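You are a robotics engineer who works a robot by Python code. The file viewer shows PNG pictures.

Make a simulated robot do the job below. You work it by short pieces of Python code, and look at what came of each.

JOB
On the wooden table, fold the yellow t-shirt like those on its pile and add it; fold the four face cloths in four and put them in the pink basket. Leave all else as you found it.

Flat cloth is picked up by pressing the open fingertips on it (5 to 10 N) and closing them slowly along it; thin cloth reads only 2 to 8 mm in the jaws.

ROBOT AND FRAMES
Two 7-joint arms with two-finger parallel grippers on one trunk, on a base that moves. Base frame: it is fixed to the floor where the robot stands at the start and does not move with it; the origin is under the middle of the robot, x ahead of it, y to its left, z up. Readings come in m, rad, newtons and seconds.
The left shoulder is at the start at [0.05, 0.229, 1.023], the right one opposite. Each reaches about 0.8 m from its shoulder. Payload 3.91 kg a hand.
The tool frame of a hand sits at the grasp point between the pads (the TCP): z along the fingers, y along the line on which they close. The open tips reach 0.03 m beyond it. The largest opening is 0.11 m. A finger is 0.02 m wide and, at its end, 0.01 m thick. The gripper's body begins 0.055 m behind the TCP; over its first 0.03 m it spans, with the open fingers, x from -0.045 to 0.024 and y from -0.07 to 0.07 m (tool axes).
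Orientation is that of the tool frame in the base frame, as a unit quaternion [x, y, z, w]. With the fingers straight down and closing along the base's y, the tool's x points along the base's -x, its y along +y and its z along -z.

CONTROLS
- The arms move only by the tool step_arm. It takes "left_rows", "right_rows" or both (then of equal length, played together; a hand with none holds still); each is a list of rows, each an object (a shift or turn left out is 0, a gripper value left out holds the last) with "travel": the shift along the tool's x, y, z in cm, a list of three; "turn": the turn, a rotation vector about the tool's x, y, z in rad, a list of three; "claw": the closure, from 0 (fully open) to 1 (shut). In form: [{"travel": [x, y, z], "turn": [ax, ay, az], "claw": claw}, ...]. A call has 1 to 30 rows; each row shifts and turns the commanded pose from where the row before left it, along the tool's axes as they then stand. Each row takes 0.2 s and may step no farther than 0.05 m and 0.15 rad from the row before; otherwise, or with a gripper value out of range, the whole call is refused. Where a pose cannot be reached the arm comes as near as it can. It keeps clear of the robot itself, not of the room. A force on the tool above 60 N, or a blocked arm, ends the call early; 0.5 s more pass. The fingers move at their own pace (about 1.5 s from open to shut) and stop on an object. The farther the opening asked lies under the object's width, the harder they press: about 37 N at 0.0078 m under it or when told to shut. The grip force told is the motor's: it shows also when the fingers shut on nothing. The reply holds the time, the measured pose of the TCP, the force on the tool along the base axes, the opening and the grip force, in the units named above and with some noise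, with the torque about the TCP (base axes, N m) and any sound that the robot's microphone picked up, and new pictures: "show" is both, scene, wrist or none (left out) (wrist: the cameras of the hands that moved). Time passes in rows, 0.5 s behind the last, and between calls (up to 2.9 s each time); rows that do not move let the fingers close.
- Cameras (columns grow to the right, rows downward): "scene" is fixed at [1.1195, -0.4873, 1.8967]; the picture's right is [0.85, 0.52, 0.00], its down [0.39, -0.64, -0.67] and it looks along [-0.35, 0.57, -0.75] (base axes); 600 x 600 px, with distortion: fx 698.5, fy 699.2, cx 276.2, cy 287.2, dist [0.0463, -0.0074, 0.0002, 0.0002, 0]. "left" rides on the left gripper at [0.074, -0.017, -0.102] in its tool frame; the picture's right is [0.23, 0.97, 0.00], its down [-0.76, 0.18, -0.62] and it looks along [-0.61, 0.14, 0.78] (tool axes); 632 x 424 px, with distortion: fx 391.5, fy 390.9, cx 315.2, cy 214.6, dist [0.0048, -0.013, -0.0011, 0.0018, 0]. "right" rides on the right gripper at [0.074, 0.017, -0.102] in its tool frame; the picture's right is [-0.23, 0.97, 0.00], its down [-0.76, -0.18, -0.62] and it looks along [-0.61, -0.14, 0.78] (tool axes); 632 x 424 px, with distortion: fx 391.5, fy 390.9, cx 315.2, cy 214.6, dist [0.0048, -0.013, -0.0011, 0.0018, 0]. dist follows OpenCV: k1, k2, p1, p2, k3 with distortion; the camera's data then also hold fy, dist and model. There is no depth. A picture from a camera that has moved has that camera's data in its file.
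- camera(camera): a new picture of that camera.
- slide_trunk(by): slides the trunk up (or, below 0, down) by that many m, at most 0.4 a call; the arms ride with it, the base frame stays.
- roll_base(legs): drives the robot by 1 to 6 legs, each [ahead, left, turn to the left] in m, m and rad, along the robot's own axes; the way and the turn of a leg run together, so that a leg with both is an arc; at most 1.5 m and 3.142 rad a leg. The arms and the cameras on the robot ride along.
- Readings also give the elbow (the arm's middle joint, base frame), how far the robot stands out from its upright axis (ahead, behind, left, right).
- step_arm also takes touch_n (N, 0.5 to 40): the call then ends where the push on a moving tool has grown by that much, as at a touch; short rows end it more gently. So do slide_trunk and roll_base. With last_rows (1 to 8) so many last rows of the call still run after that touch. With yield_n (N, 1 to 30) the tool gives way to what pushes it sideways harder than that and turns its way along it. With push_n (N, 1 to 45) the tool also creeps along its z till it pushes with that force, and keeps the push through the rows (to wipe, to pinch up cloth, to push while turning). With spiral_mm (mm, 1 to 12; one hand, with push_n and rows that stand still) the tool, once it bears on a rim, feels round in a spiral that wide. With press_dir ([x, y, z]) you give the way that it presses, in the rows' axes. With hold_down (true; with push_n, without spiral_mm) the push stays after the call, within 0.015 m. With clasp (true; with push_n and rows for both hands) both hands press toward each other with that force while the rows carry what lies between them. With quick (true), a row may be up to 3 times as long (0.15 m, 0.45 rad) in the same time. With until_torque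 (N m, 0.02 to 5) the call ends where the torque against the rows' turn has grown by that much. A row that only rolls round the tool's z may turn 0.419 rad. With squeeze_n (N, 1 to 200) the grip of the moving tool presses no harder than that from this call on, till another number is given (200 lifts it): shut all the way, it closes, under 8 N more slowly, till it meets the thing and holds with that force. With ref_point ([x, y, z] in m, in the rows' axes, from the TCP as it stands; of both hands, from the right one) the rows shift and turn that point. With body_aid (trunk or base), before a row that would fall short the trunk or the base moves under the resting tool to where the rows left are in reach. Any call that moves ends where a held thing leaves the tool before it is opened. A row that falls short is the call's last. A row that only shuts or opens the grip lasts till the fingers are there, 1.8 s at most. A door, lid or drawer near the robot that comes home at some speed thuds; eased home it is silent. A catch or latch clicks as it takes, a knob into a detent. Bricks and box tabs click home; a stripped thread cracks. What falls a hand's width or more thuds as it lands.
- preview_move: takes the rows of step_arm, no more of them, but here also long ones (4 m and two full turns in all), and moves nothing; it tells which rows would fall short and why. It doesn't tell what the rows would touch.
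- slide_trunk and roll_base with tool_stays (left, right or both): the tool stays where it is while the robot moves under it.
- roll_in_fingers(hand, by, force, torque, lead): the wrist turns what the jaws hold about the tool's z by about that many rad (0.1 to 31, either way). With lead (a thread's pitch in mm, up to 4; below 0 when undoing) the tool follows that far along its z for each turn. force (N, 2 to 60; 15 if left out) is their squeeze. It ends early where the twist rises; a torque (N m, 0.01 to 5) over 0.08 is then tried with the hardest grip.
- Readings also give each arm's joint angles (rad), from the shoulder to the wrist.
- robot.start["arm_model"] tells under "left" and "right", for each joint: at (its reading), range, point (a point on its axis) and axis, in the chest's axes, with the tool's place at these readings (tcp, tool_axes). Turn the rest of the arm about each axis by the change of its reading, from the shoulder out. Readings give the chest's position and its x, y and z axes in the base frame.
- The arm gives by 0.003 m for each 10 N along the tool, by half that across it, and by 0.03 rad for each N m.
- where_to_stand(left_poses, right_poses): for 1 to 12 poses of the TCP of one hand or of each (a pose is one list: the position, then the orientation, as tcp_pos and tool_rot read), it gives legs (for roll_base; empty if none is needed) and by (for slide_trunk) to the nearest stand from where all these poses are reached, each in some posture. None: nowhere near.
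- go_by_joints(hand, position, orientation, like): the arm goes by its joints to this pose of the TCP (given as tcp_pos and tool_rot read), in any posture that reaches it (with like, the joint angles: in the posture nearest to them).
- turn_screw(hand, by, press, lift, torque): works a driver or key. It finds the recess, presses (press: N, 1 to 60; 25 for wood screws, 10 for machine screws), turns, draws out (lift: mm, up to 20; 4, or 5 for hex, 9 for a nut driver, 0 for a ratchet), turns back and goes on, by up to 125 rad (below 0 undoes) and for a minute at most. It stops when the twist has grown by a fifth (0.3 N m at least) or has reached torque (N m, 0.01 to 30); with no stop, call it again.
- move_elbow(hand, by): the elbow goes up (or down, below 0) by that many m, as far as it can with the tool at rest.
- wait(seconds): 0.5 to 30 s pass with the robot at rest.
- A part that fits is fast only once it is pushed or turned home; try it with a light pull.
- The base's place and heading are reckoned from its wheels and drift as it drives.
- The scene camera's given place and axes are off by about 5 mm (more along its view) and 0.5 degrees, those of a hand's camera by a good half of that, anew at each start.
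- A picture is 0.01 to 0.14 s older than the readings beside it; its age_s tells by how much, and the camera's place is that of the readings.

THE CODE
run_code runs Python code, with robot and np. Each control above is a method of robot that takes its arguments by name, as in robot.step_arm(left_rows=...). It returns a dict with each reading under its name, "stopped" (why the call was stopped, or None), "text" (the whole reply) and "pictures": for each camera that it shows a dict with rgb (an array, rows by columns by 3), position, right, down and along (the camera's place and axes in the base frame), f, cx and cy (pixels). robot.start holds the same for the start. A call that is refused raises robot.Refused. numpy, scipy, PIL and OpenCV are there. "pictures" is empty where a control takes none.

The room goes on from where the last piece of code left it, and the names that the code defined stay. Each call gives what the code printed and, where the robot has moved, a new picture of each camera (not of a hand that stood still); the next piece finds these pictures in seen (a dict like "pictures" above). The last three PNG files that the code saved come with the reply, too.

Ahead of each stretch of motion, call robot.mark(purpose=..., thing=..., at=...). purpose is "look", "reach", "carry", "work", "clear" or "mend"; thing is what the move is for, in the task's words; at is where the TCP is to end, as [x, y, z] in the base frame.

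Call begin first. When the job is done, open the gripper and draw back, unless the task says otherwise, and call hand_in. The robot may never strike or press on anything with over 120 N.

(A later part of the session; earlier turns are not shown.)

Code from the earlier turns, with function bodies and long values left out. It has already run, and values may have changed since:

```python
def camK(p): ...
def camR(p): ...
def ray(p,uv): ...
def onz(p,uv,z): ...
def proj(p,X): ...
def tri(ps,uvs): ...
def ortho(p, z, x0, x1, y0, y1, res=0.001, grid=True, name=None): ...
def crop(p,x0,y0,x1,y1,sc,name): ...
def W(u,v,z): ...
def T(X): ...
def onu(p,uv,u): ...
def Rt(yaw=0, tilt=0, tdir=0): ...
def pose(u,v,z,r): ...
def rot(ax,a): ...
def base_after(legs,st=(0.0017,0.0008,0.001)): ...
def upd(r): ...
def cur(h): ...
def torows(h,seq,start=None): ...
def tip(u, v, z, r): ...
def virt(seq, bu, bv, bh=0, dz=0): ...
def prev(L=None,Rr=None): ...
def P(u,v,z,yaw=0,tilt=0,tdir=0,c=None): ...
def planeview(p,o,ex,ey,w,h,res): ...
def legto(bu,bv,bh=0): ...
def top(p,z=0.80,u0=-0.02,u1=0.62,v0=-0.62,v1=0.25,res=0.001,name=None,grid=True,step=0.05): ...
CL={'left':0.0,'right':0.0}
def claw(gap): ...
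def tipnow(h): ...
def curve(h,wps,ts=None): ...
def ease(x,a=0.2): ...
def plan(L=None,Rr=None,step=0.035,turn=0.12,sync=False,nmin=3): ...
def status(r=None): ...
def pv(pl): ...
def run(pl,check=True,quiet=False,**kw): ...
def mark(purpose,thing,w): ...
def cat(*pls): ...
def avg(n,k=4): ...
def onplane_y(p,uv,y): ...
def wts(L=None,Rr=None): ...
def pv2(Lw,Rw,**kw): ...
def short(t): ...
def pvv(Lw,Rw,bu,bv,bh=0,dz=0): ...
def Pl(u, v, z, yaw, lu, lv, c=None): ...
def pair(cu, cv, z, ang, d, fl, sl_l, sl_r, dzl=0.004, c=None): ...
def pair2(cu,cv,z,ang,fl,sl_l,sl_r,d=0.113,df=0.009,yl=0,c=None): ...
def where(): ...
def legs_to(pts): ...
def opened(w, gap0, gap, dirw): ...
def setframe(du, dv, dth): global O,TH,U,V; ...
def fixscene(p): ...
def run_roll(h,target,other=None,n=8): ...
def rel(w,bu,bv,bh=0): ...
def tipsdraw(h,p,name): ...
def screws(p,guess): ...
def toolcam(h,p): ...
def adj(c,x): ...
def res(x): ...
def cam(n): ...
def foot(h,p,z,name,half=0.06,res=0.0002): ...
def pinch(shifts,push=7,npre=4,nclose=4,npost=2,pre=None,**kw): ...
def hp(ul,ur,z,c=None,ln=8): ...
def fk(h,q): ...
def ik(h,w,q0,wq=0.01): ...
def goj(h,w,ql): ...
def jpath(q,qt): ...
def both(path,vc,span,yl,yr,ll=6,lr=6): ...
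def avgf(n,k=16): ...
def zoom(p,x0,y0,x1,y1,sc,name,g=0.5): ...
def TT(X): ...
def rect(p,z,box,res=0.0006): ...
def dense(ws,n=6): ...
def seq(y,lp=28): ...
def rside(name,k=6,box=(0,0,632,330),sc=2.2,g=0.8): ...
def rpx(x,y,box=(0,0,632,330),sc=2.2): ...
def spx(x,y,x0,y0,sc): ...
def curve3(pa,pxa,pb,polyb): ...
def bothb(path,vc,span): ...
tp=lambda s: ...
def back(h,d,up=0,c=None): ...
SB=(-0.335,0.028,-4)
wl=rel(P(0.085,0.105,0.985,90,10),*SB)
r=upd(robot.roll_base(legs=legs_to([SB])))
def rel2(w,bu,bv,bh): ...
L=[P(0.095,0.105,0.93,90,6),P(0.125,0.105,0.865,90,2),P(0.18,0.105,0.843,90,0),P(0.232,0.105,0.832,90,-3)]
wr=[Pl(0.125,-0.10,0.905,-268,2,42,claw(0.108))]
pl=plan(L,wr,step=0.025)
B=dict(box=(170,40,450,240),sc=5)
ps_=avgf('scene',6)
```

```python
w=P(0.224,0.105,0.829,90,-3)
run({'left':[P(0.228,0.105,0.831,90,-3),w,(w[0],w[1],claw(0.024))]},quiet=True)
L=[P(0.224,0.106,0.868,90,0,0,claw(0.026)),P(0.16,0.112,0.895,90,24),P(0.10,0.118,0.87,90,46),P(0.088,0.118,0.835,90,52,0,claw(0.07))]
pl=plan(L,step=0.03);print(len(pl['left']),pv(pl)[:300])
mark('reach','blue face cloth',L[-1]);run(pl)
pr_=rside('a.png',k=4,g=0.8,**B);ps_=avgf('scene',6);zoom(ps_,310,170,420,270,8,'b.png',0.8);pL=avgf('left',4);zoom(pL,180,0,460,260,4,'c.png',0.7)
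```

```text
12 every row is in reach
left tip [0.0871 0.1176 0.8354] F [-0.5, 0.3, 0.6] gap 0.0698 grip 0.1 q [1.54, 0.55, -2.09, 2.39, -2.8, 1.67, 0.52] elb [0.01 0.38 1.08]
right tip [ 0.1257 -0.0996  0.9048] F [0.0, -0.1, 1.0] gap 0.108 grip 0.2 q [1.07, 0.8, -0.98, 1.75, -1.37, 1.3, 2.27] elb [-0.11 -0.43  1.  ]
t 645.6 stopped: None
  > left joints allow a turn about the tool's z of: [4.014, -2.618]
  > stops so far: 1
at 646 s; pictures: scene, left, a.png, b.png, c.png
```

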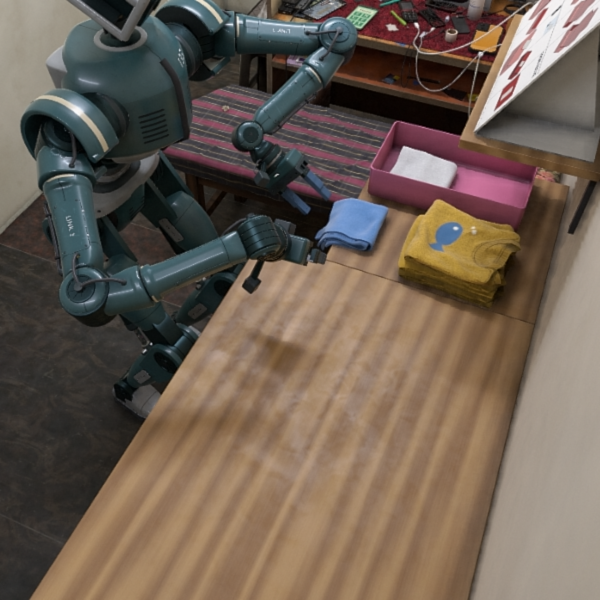

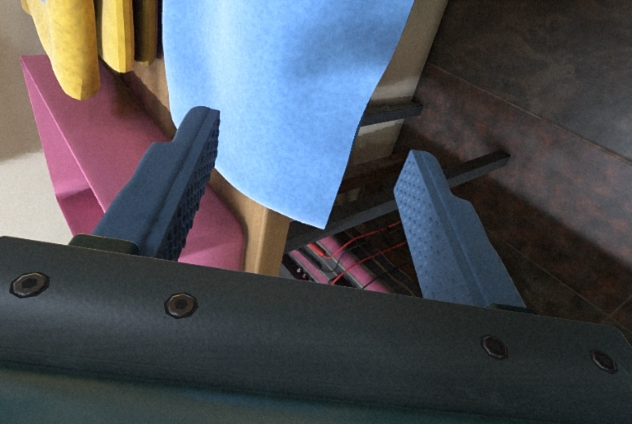

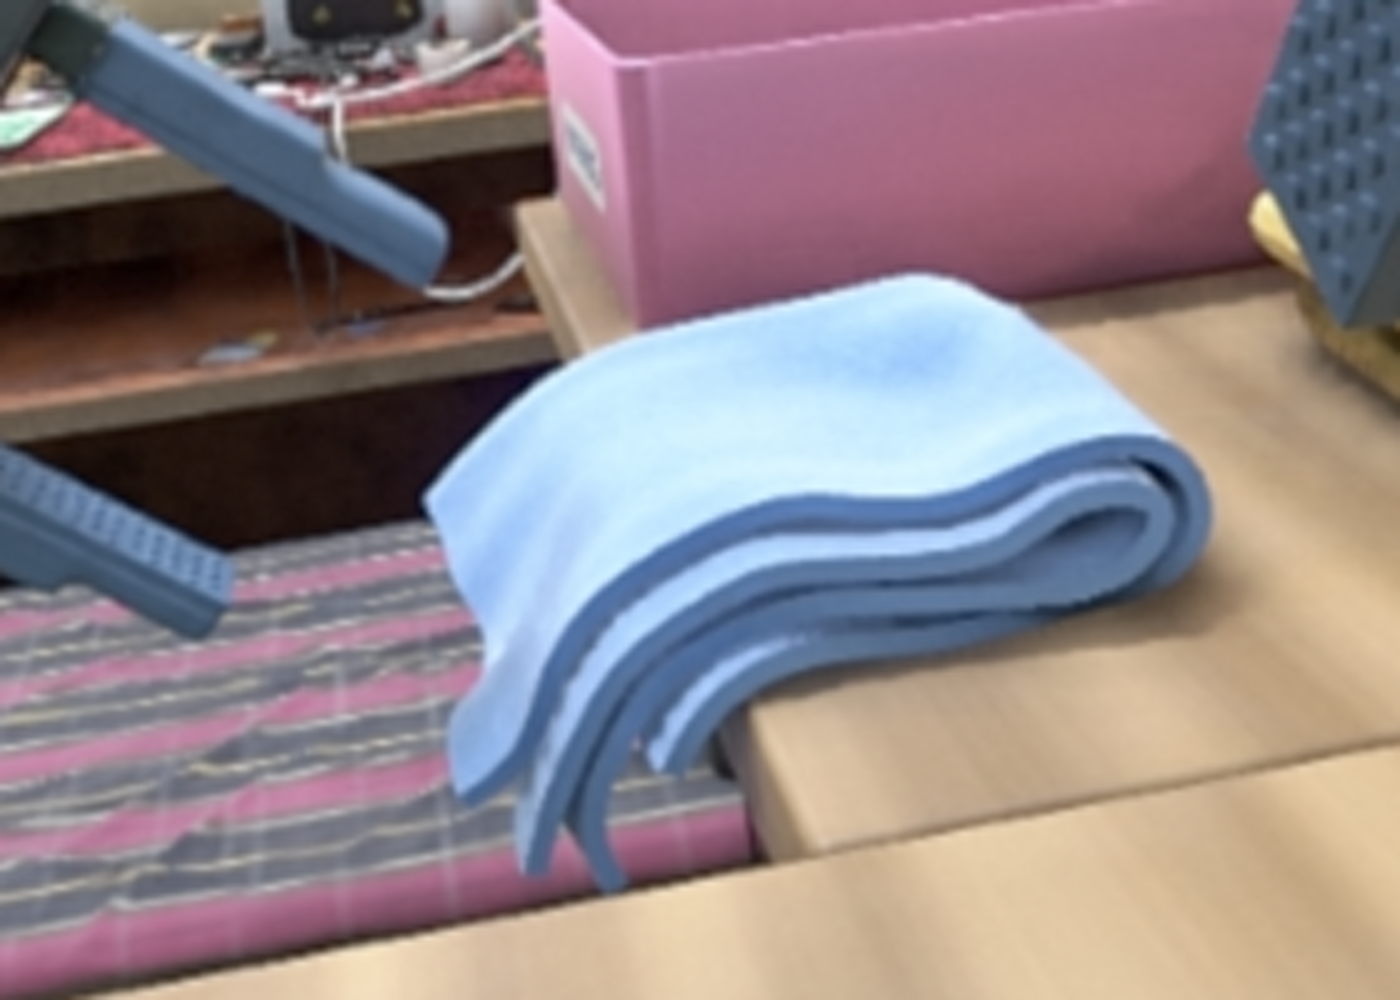

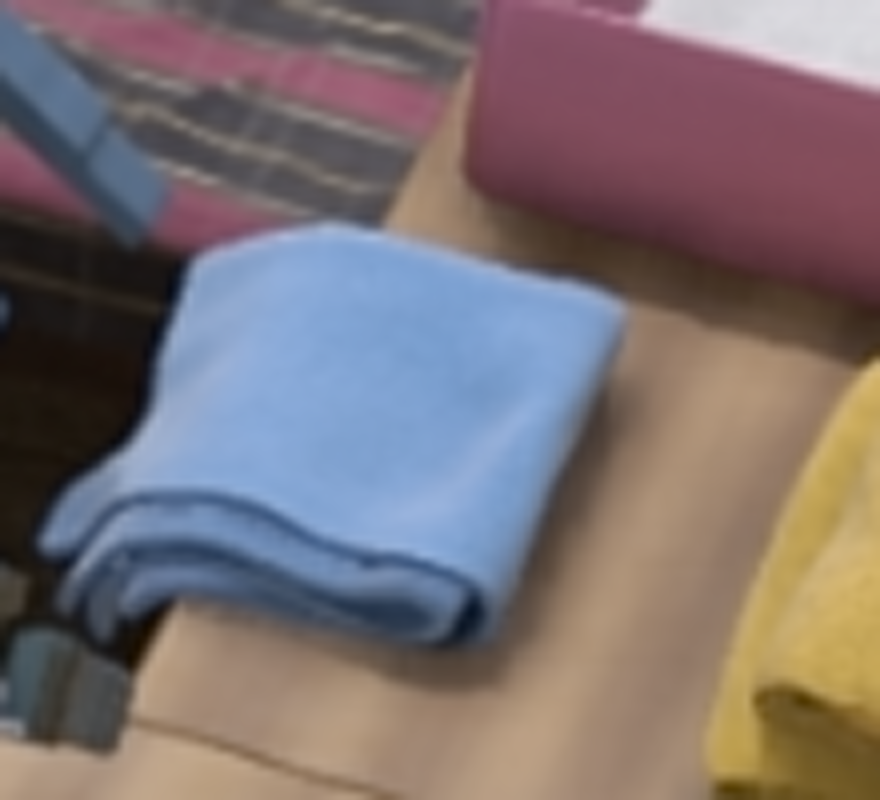

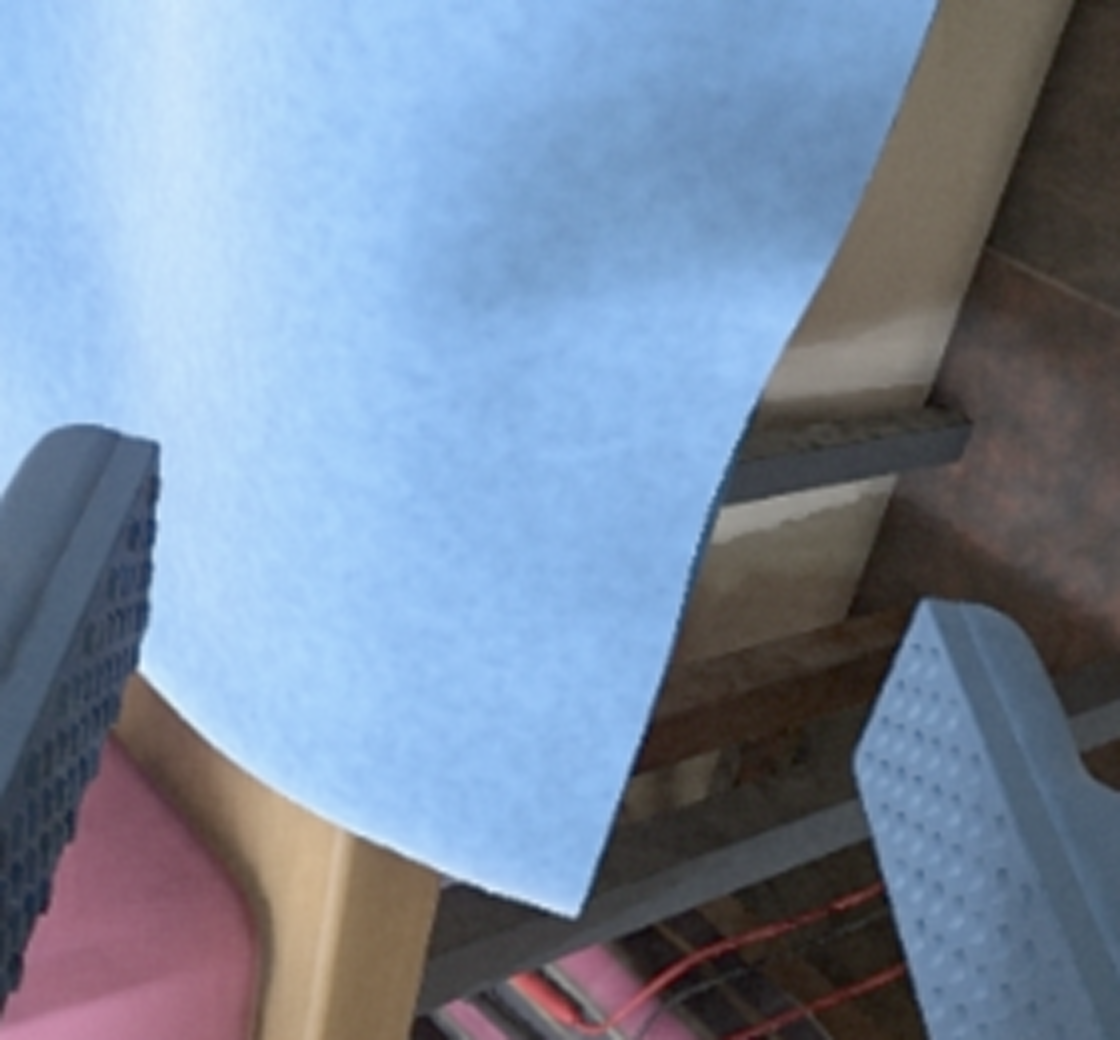

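```python
print('top end edge');curve3(pL,[spx(*q,180,0,4) for q in[(580,915),(650,720),(710,500),(770,380),(840,240),(900,90)]],pr_,[rpx(*q,**B) for q in[(423,498),(450,570),(484,645),(478,680),(452,715),(447,750),(460,798)]])
print('scene');curve3(ps_,[spx(*q,310,170,8) for q in[(190,268),(160,360),(140,430),(100,470),(42,548)]],pr_,[rpx(*q,**B) for q in[(423,498),(450,570),(484,645),(478,680),(452,715),(447,750),(460,798)]])
for nm,a,b in[('c2',rpx(535,873,**B),spx(63,608,310,170,8)),('c3',rpx(617,888,**B),spx(105,640,310,170,8)),('c4',rpx(668,772,**B),spx(128,615,310,170,8)),('fold',rpx(1210,520,**B),spx(490,625,310,170,8))]:
    X,e=tri([pr_,ps_],[a,b]);print(nm,TT(X),e)
print('edge',TT(onz(pr_,rpx(815,852,**B)[None],0.802)[0]),TT(onz(pL,spx(340,835,180,0,4)[None],0.804)[0]),TT(onz(pL,spx(315,1030,180,0,4)[None],0.804)[0]))
```

```text
top end edge
[0.1031 0.1854 0.7952] 0.0
[0.107  0.155  0.7893] 0.2
[0.1112 0.1245 0.7866] 0.2
[0.109  0.1076 0.7855] 0.1
[0.1037 0.0889 0.7883] 0.0
[0.1025 0.0732 0.7887] 0.1
scene
[0.1024 0.1822 0.7979] 0.7
[0.1068 0.1456 0.7939] 0.0
[0.1108 0.1193 0.7902] 0.0
[0.1109 0.0854 0.8037] 0.1
[0.1031 0.0617 0.7912] 0.0
c2 [0.1133 0.0562 0.7748] [array([1.4, 0.9]), array([0.4, 0.5])]
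c3 [0.1269 0.0535 0.7704] [array([0.8, 0.6]), array([0.2, 0.4])]
c4 [0.1368 0.0418 0.7954] [array([0.6, 0.5]), array([0.2, 0.3])]
fold [0.236  0.0552 0.8172] [array([1.7, 1.5]), array([0.3, 0.8])]
edge [ 0.1522 -0.0016  0.802 ] [0.1488 0.2031 0.804 ] [0.1453 0.2456 0.804 ]
at 646 s; pictures: none, as the robot has not moved
```

```python
def scoop(pts,v,lean,yaw=90):
    c,s=np.cos(np.radians(lean)),np.sin(np.radians(lean));out=[]
    for u,z,g in pts:
        h=(max(g,0.011)+0.002)/2;out.append(P(u+h*c,v,z+h*s,yaw,lean,0,claw(g) if g>0 else 1.0))
    return out
for ln in(62,58,55,52):
    A=scoop([(0.105,0.775,0.1),(0.150,0.753,0.1)],0.118,ln)
    Bq=scoop([(0.149,0.763,0.098),(0.141,0.773,0.085),(0.135,0.787,0.065),(0.134,0.80,0.04),(0.137,0.808,0)],0.118,ln)
    print(ln,short(prev(A+Bq)))
```

```text
62 every row is in reach
58 every row is in reach
55 every row is in reach
52 every row is in reach
at 646 s; pictures: scene
```

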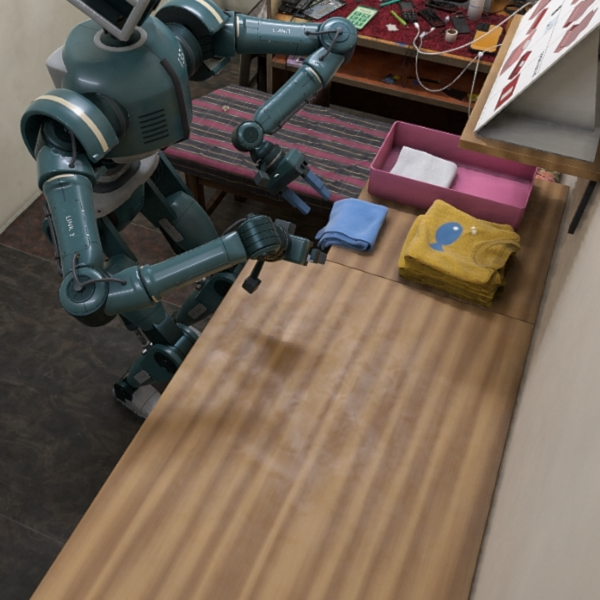

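```python
A=scoop([(0.085,0.788,0.09)],0.118,57)+scoop([(0.112,0.772,0.1),(0.149,0.756,0.1)],0.118,62)
pl=plan(A,step=0.018);print(len(pl['left']),pv(pl)[:200])
mark('reach','blue face cloth',A[-1]);run(pl)
pr_=rside('a.png',k=4,g=0.8,**B);pL=avgf('left',4);zoom(pL,150,0,520,290,3.4,'c.png',0.7)
```

```text
7 every row is in reach
left tip [0.174  0.1172 0.8013] F [-0.7, 0.6, 0.7] gap 0.1 grip 0.0 q [1.79, 0.22, -2.56, 2.08, -2.87, 1.41, 0.97] elb [0.03 0.29 1.15]
right tip [ 0.1258 -0.0995  0.9048] F [0.1, -0.3, 1.1] gap 0.108 grip 0.0 q [1.07, 0.8, -0.98, 1.75, -1.37, 1.3, 2.27] elb [-0.11 -0.43  1.  ]
t 647.2 stopped: None
  > left joints allow a turn about the tool's z of: [3.84, -1.92]
  > stops so far: 1
at 647 s; pictures: scene, left, a.png, c.png
```

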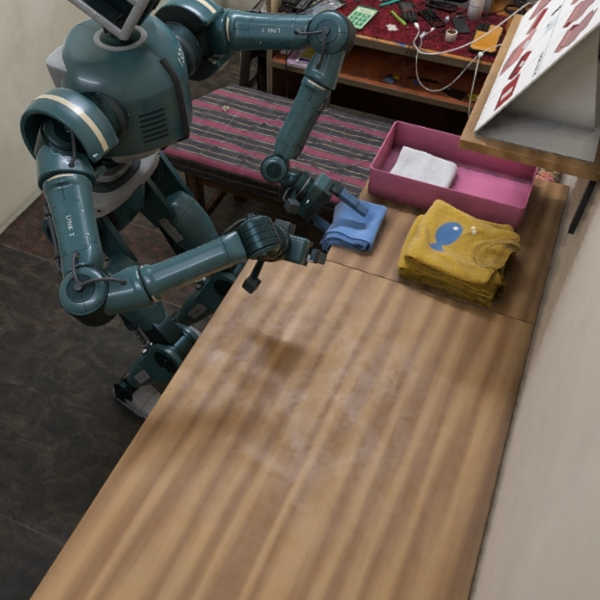

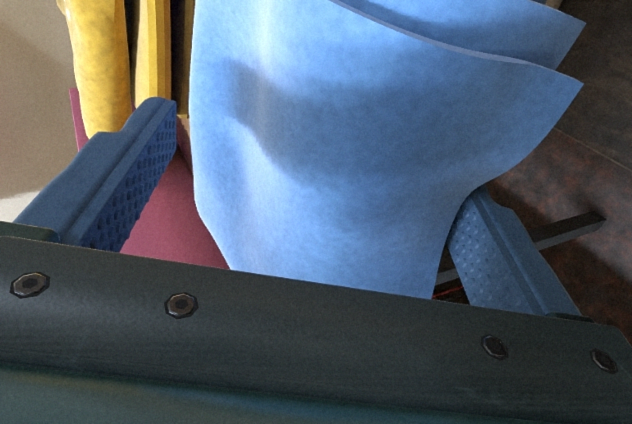

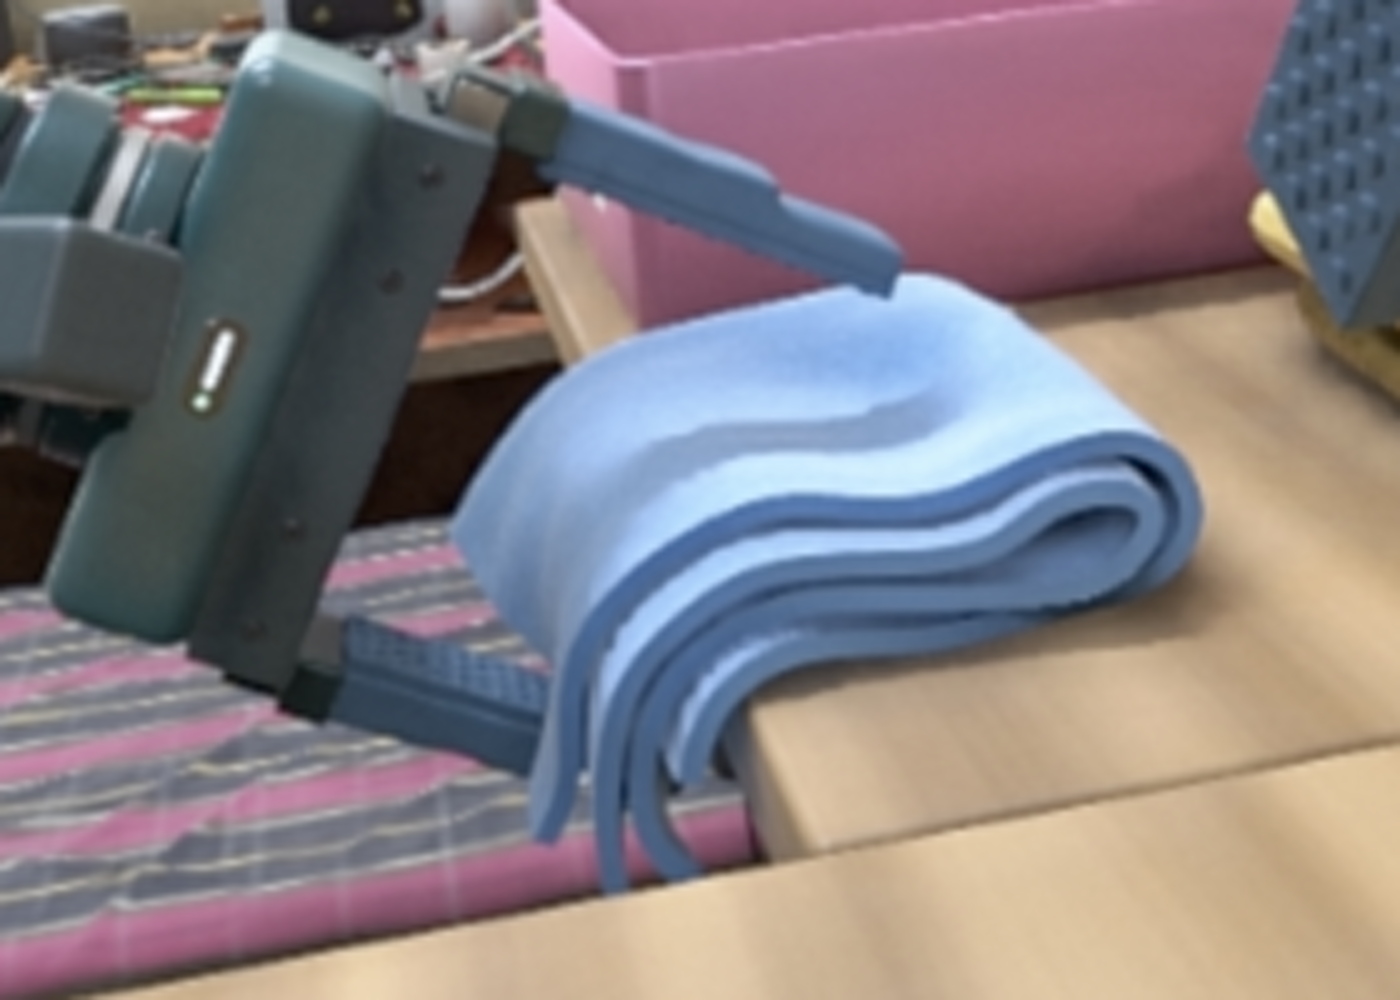

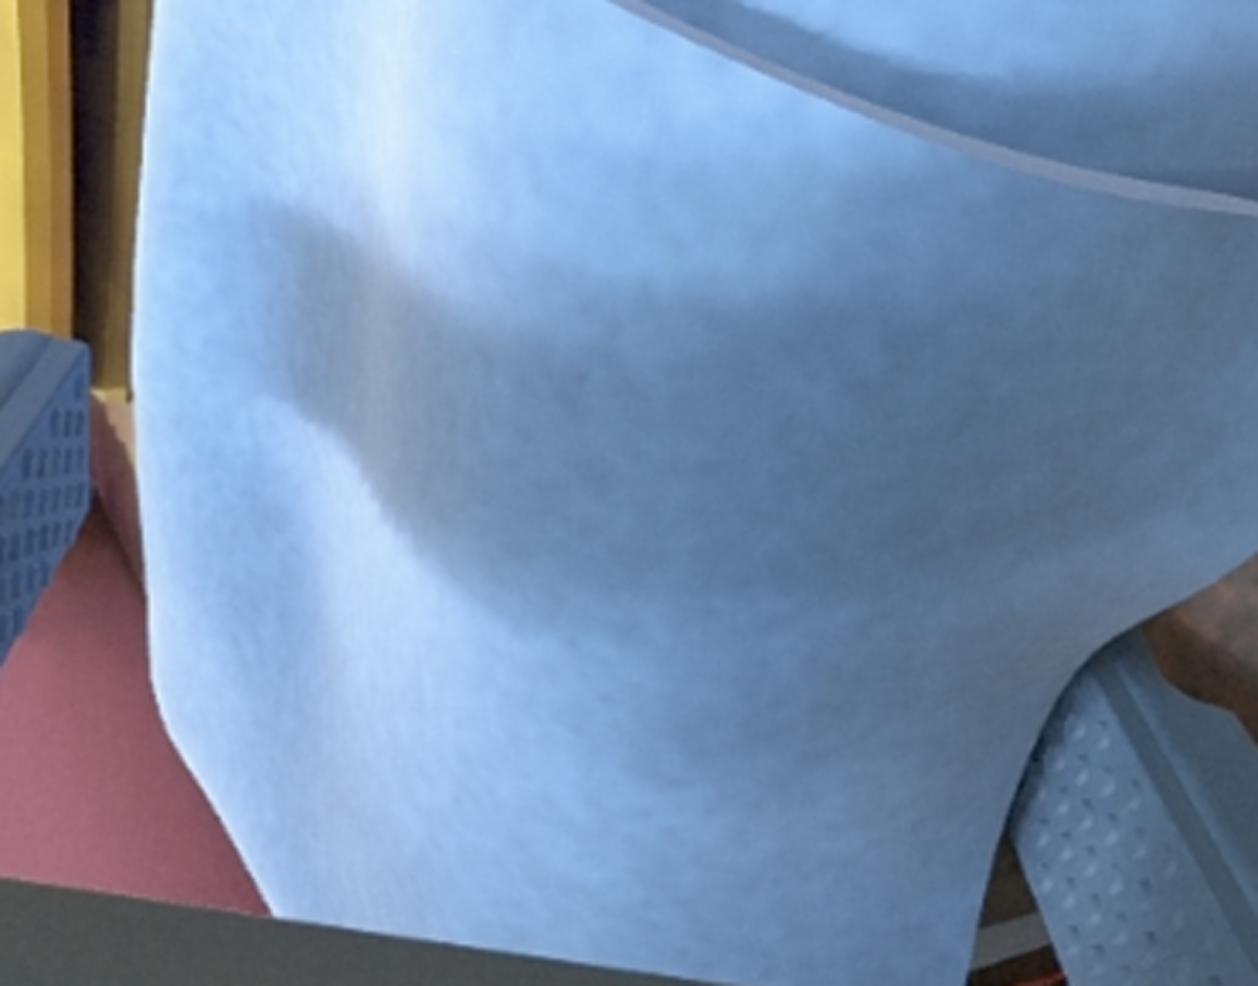

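```python
A=scoop([(0.146,0.747,0.108),(0.148,0.740,0.109)],0.118,62)
pl={'left':A};print(pv(pl)[:200]);run(pl)
pr_=rside('a.png',k=4,g=0.8,**B);pL=avgf('left',4);zoom(pL,300,0,632,330,3.2,'c.png',0.7)
```

```text
left hand would fall short: row 2 (row 2: joint 3, 5 at its end (1 is at the shoulder); short by 0.008 m and 0.017 rad; another posture of the arm reaches the last pose; with body_aid the robot looks 
Traceback (most recent call last):
  File "code248", line 2, in <module>
    pl={'left':A};print(pv(pl)[:200]);run(pl)
                                      ~~~^^^^
  File "code12", line 53, in run
    if 'every row is in reach' not in t: raise RuntimeError(t)
                                         ^^^^^^^^^^^^^^^^^^^^^
RuntimeError: left hand would fall short: row 2 (row 2: joint 3, 5 at its end (1 is at the shoulder); short by 0.008 m and 0.017 rad; another posture of the arm reaches the last pose; with body_aid the robot looks for a place from which the rows are in reach)
at 647 s; pictures: scene
```

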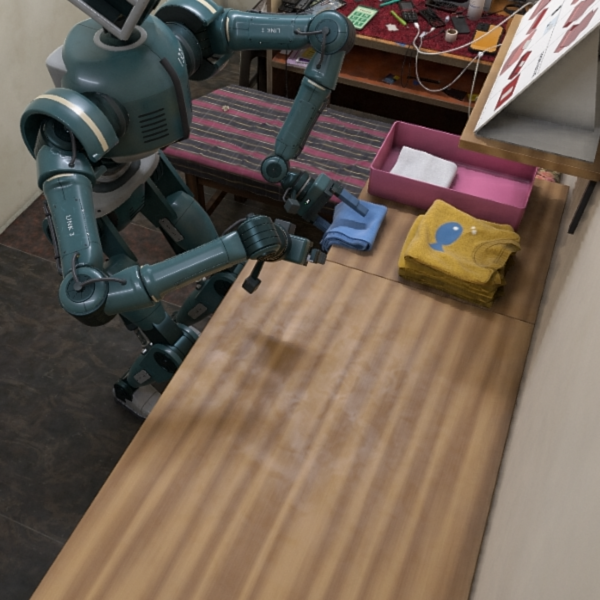

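```python
upd(robot.step_arm(left_rows=[{'claw':0.0}]));CL['left']=0.0
r=upd(robot.slide_trunk(by=-0.012));status(r)
pr_=rside('a.png',k=4,g=0.8,**B);pL=avgf('left',4);zoom(pL,300,0,632,330,3.2,'c.png',0.7)
```

```text
left tip [0.1734 0.1176 0.7899] F [-0.4, 0.6, 0.4] gap 0.1101 grip 0.1 q [1.79, 0.21, -2.56, 2.08, -2.86, 1.41, 0.97] elb [0.03 0.29 1.14]
right tip [ 0.1256 -0.0995  0.8932] F [0.1, -0.1, 1.0] gap 0.108 grip 0.1 q [1.07, 0.8, -0.98, 1.75, -1.37, 1.3, 2.27] elb [-0.11 -0.43  0.99]
t 648.8 stopped: None
  > stops so far: 1
at 649 s; pictures: scene, right, left, a.png, c.png
```

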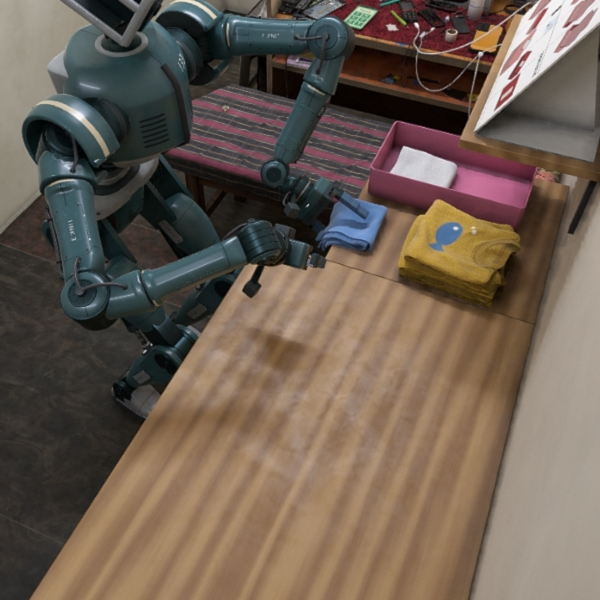

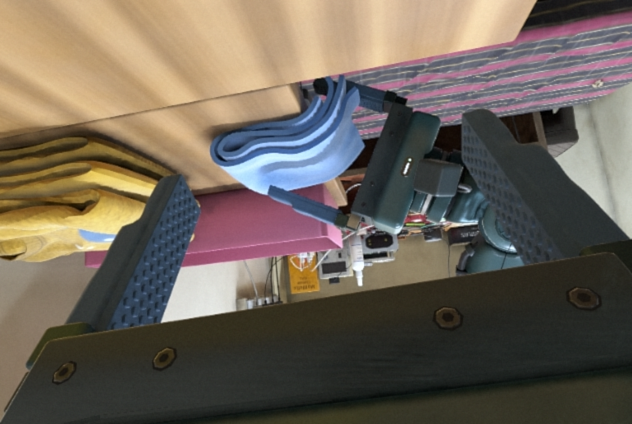

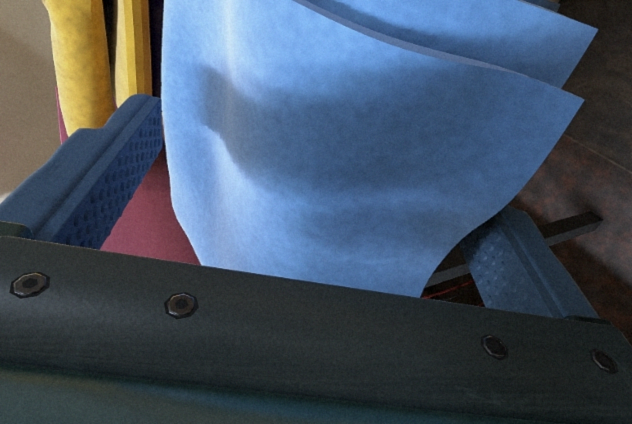

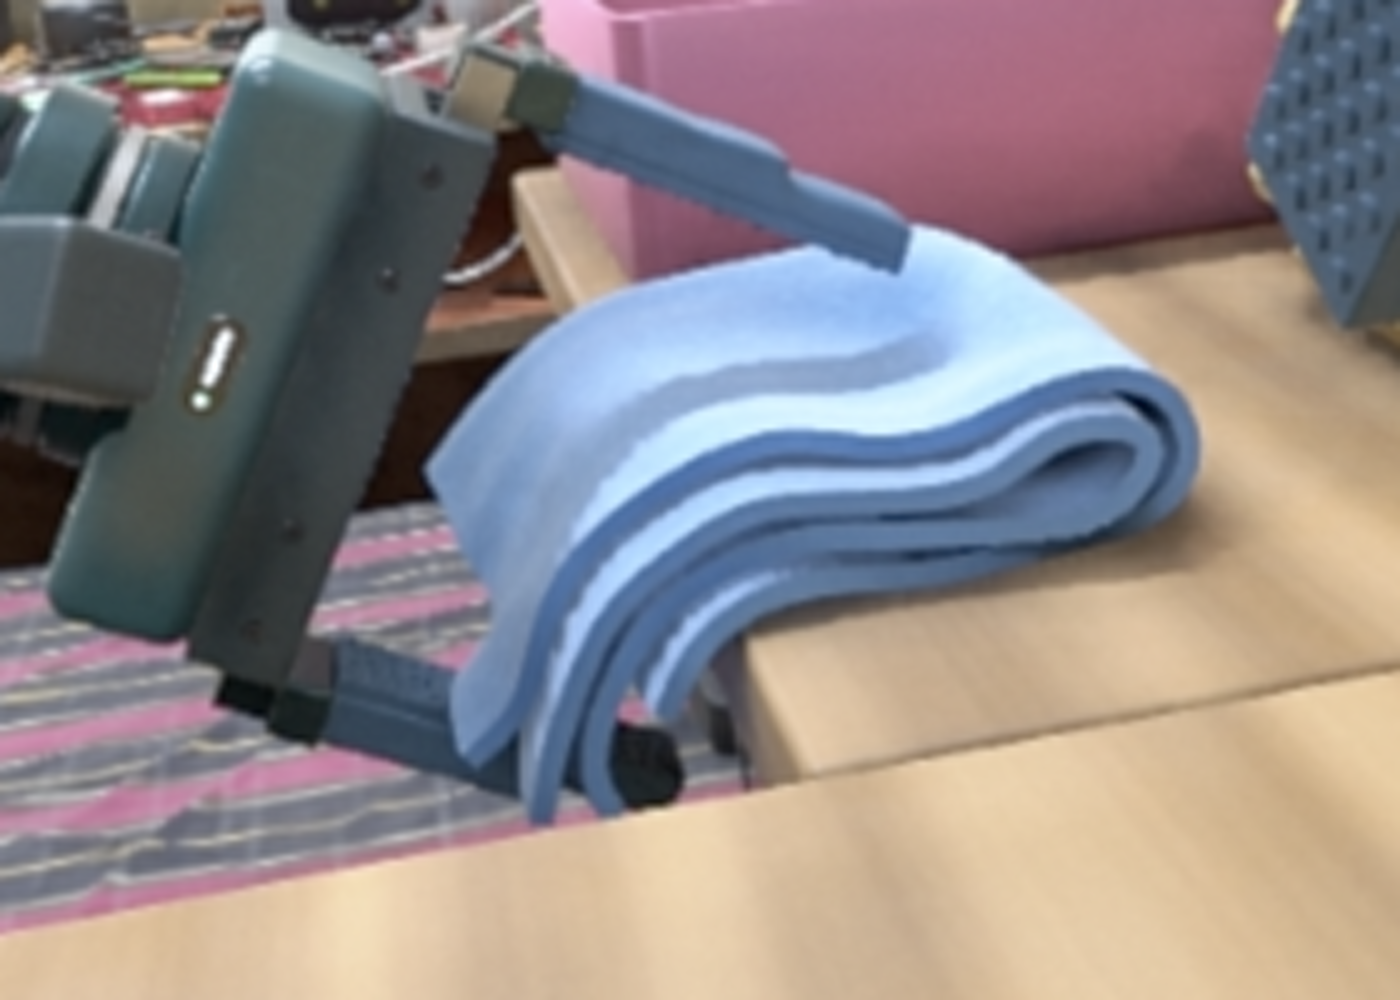

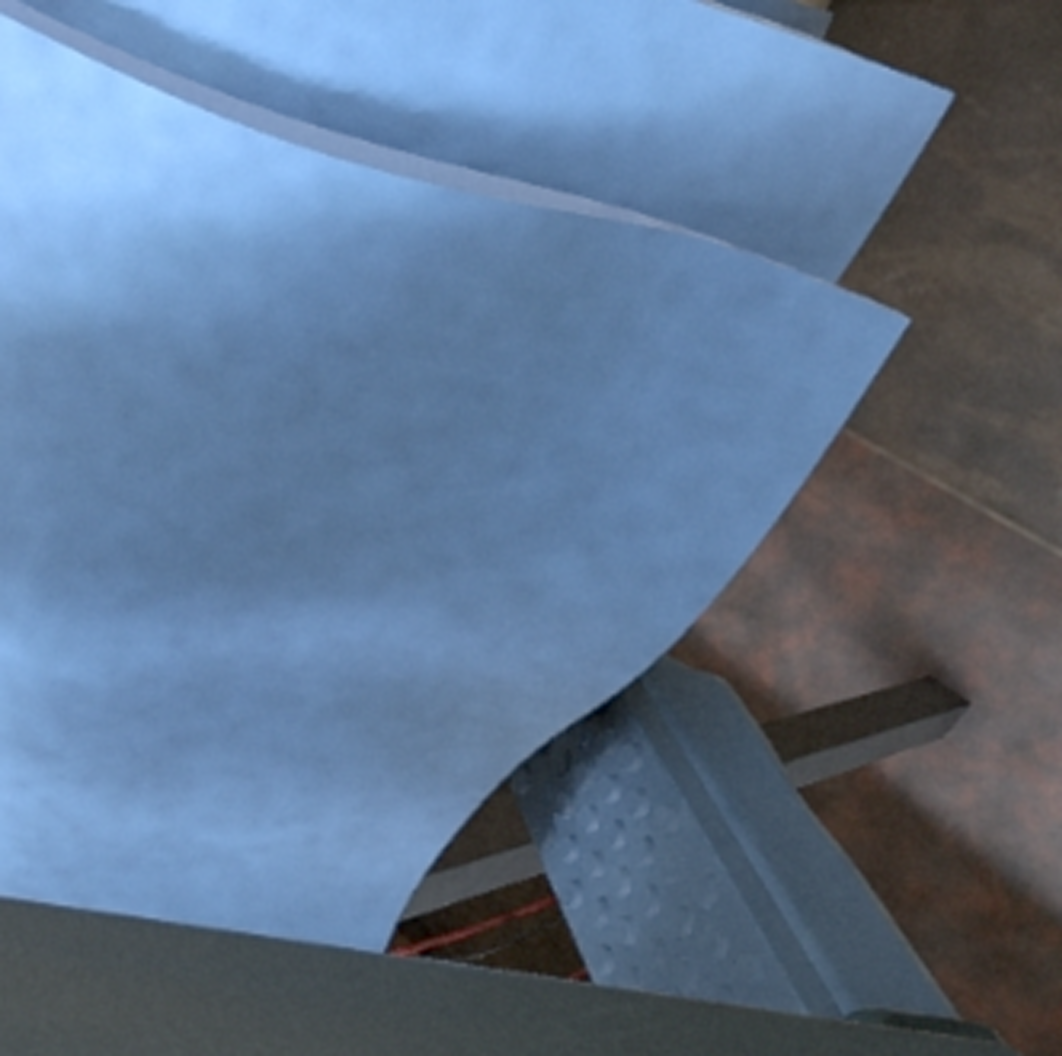

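```python
A=scoop([(0.148,0.748,0.108),(0.145,0.756,0.104),(0.138,0.764,0.098),(0.132,0.773,0.09),(0.128,0.783,0.08),(0.128,0.793,0.066)],0.118,62)
pl={'left':A};print(pv(pl)[:200]);run(pl)
pr_=rside('a.png',k=4,g=0.8,**B);pL=avgf('left',4);zoom(pL,200,0,532,300,3.2,'c.png',0.7)
```

```text
every row is in reach
left tip [0.1446 0.1179 0.823 ] F [-0.6, 0.6, 0.5] gap 0.068 grip 0.0 q [1.87, 0.24, -2.52, 2.23, -2.81, 1.5, 0.96] elb [0.03 0.29 1.16]
right tip [ 0.1255 -0.0996  0.8929] F [0.0, -0.1, 1.1] gap 0.108 grip 0.1 q [1.07, 0.8, -0.98, 1.75, -1.37, 1.3, 2.27] elb [-0.11 -0.43  0.99]
t 650.4 stopped: None
  > left joints allow a turn about the tool's z of: [4.014, -2.094]
  > stops so far: 1
at 651 s; pictures: scene, left, a.png, c.png
```

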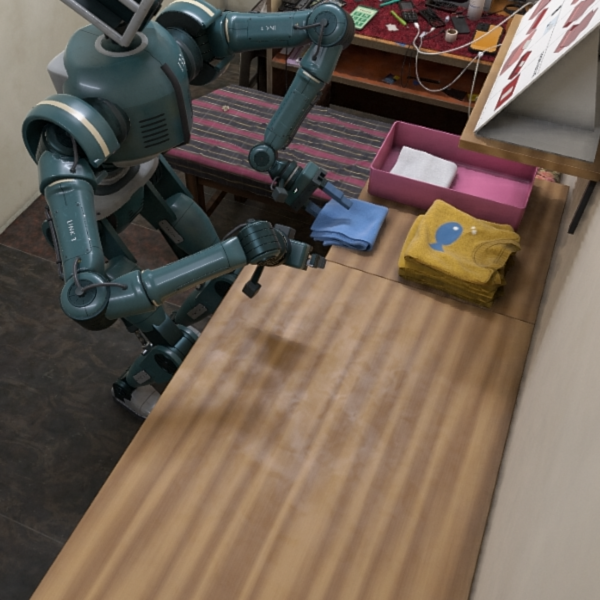

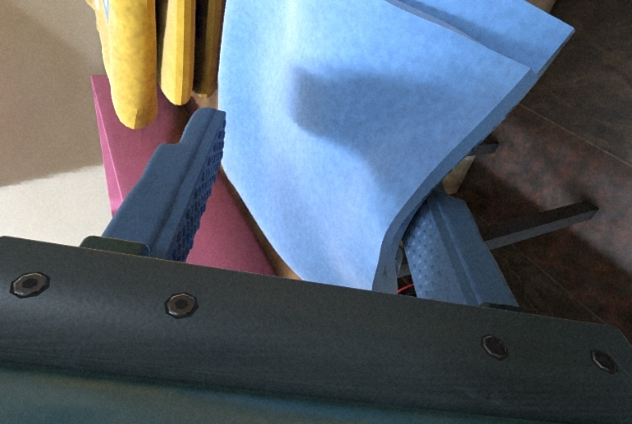

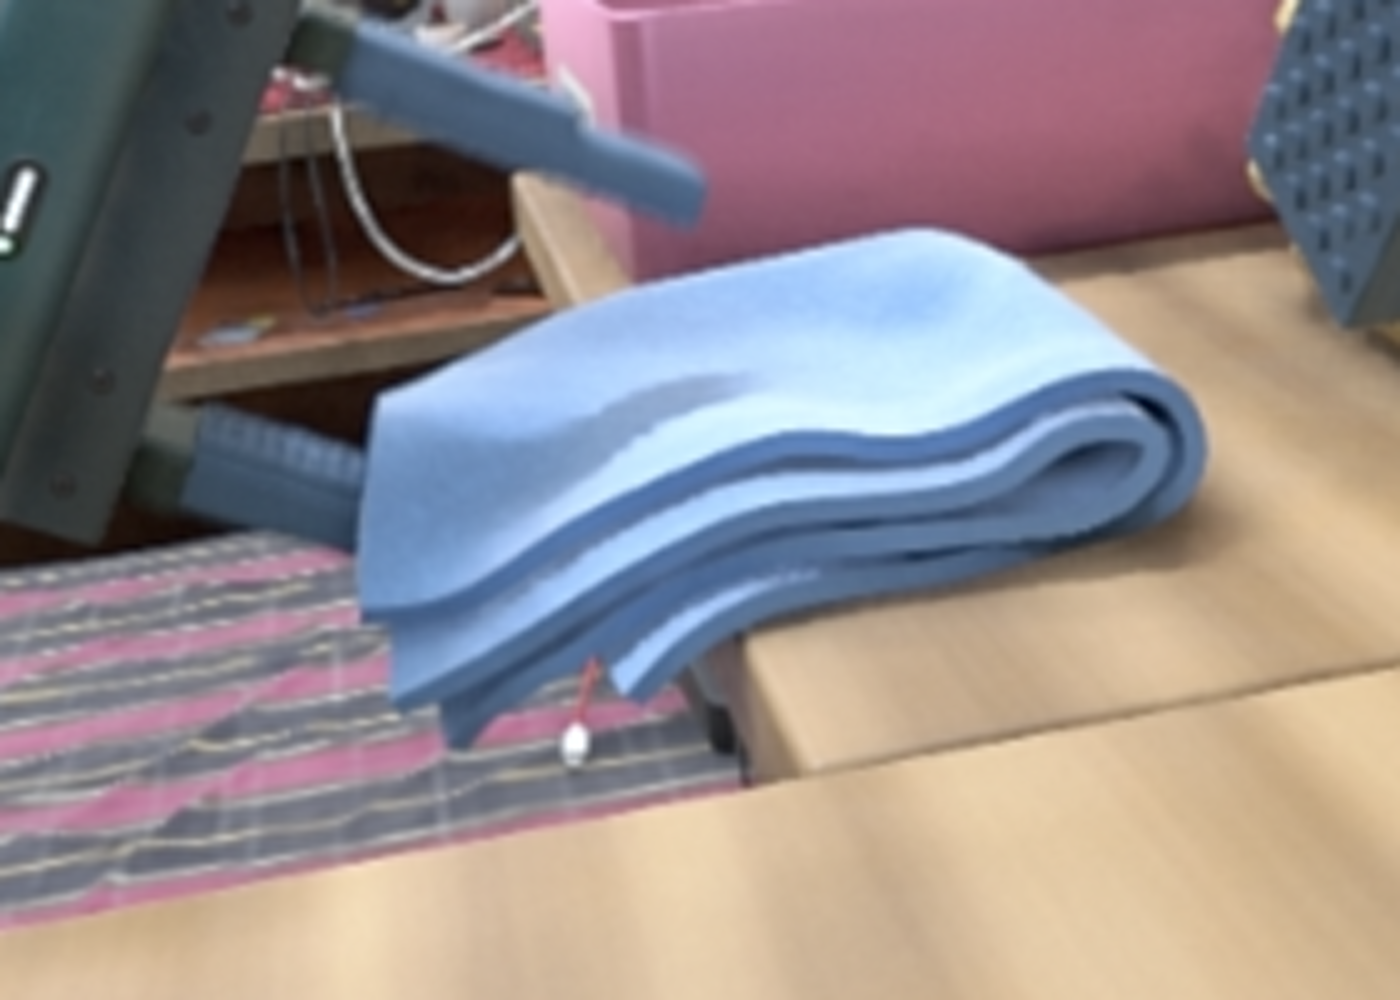

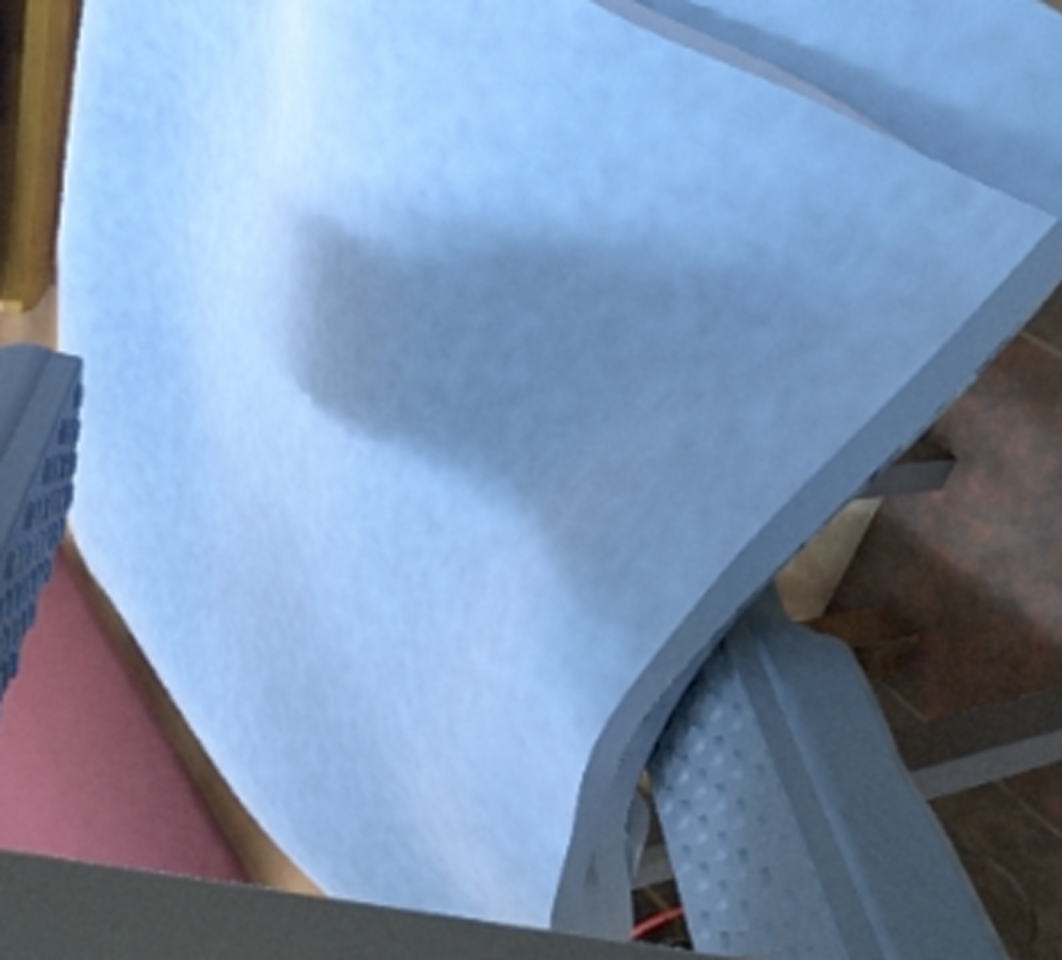

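```python
A=scoop([(0.131,0.798,0.056),(0.135,0.803,0.045),(0.139,0.807,0.034),(0.141,0.810,0.024),(0.141,0.811,0.016),(0.141,0.811,0),(0.141,0.811,0),(0.141,0.811,0)],0.118,62)
run({'left':A},squeeze_n=20)
pr_=rside('a.png',k=4,g=0.8,**B);pL=avgf('left',4);zoom(pL,200,0,532,300,3.2,'c.png',0.7)
```

```text
left tip [0.1444 0.1177 0.8168] F [-0.6, 0.4, 0.7] gap 0.0165 grip 0.1 q [1.84, 0.23, -2.52, 2.22, -2.83, 1.51, 0.96] elb [0.03 0.29 1.15]
right tip [ 0.1255 -0.0996  0.8928] F [0.1, -0.1, 1.2] gap 0.108 grip 0.0 q [1.07, 0.8, -0.98, 1.75, -1.37, 1.3, 2.27] elb [-0.11 -0.43  0.99]
t 652.7 stopped: None
  > left joints allow a turn about the tool's z of: [4.014, -2.094]
  > stops so far: 1
at 654 s; pictures: scene, left, a.png, c.png
```

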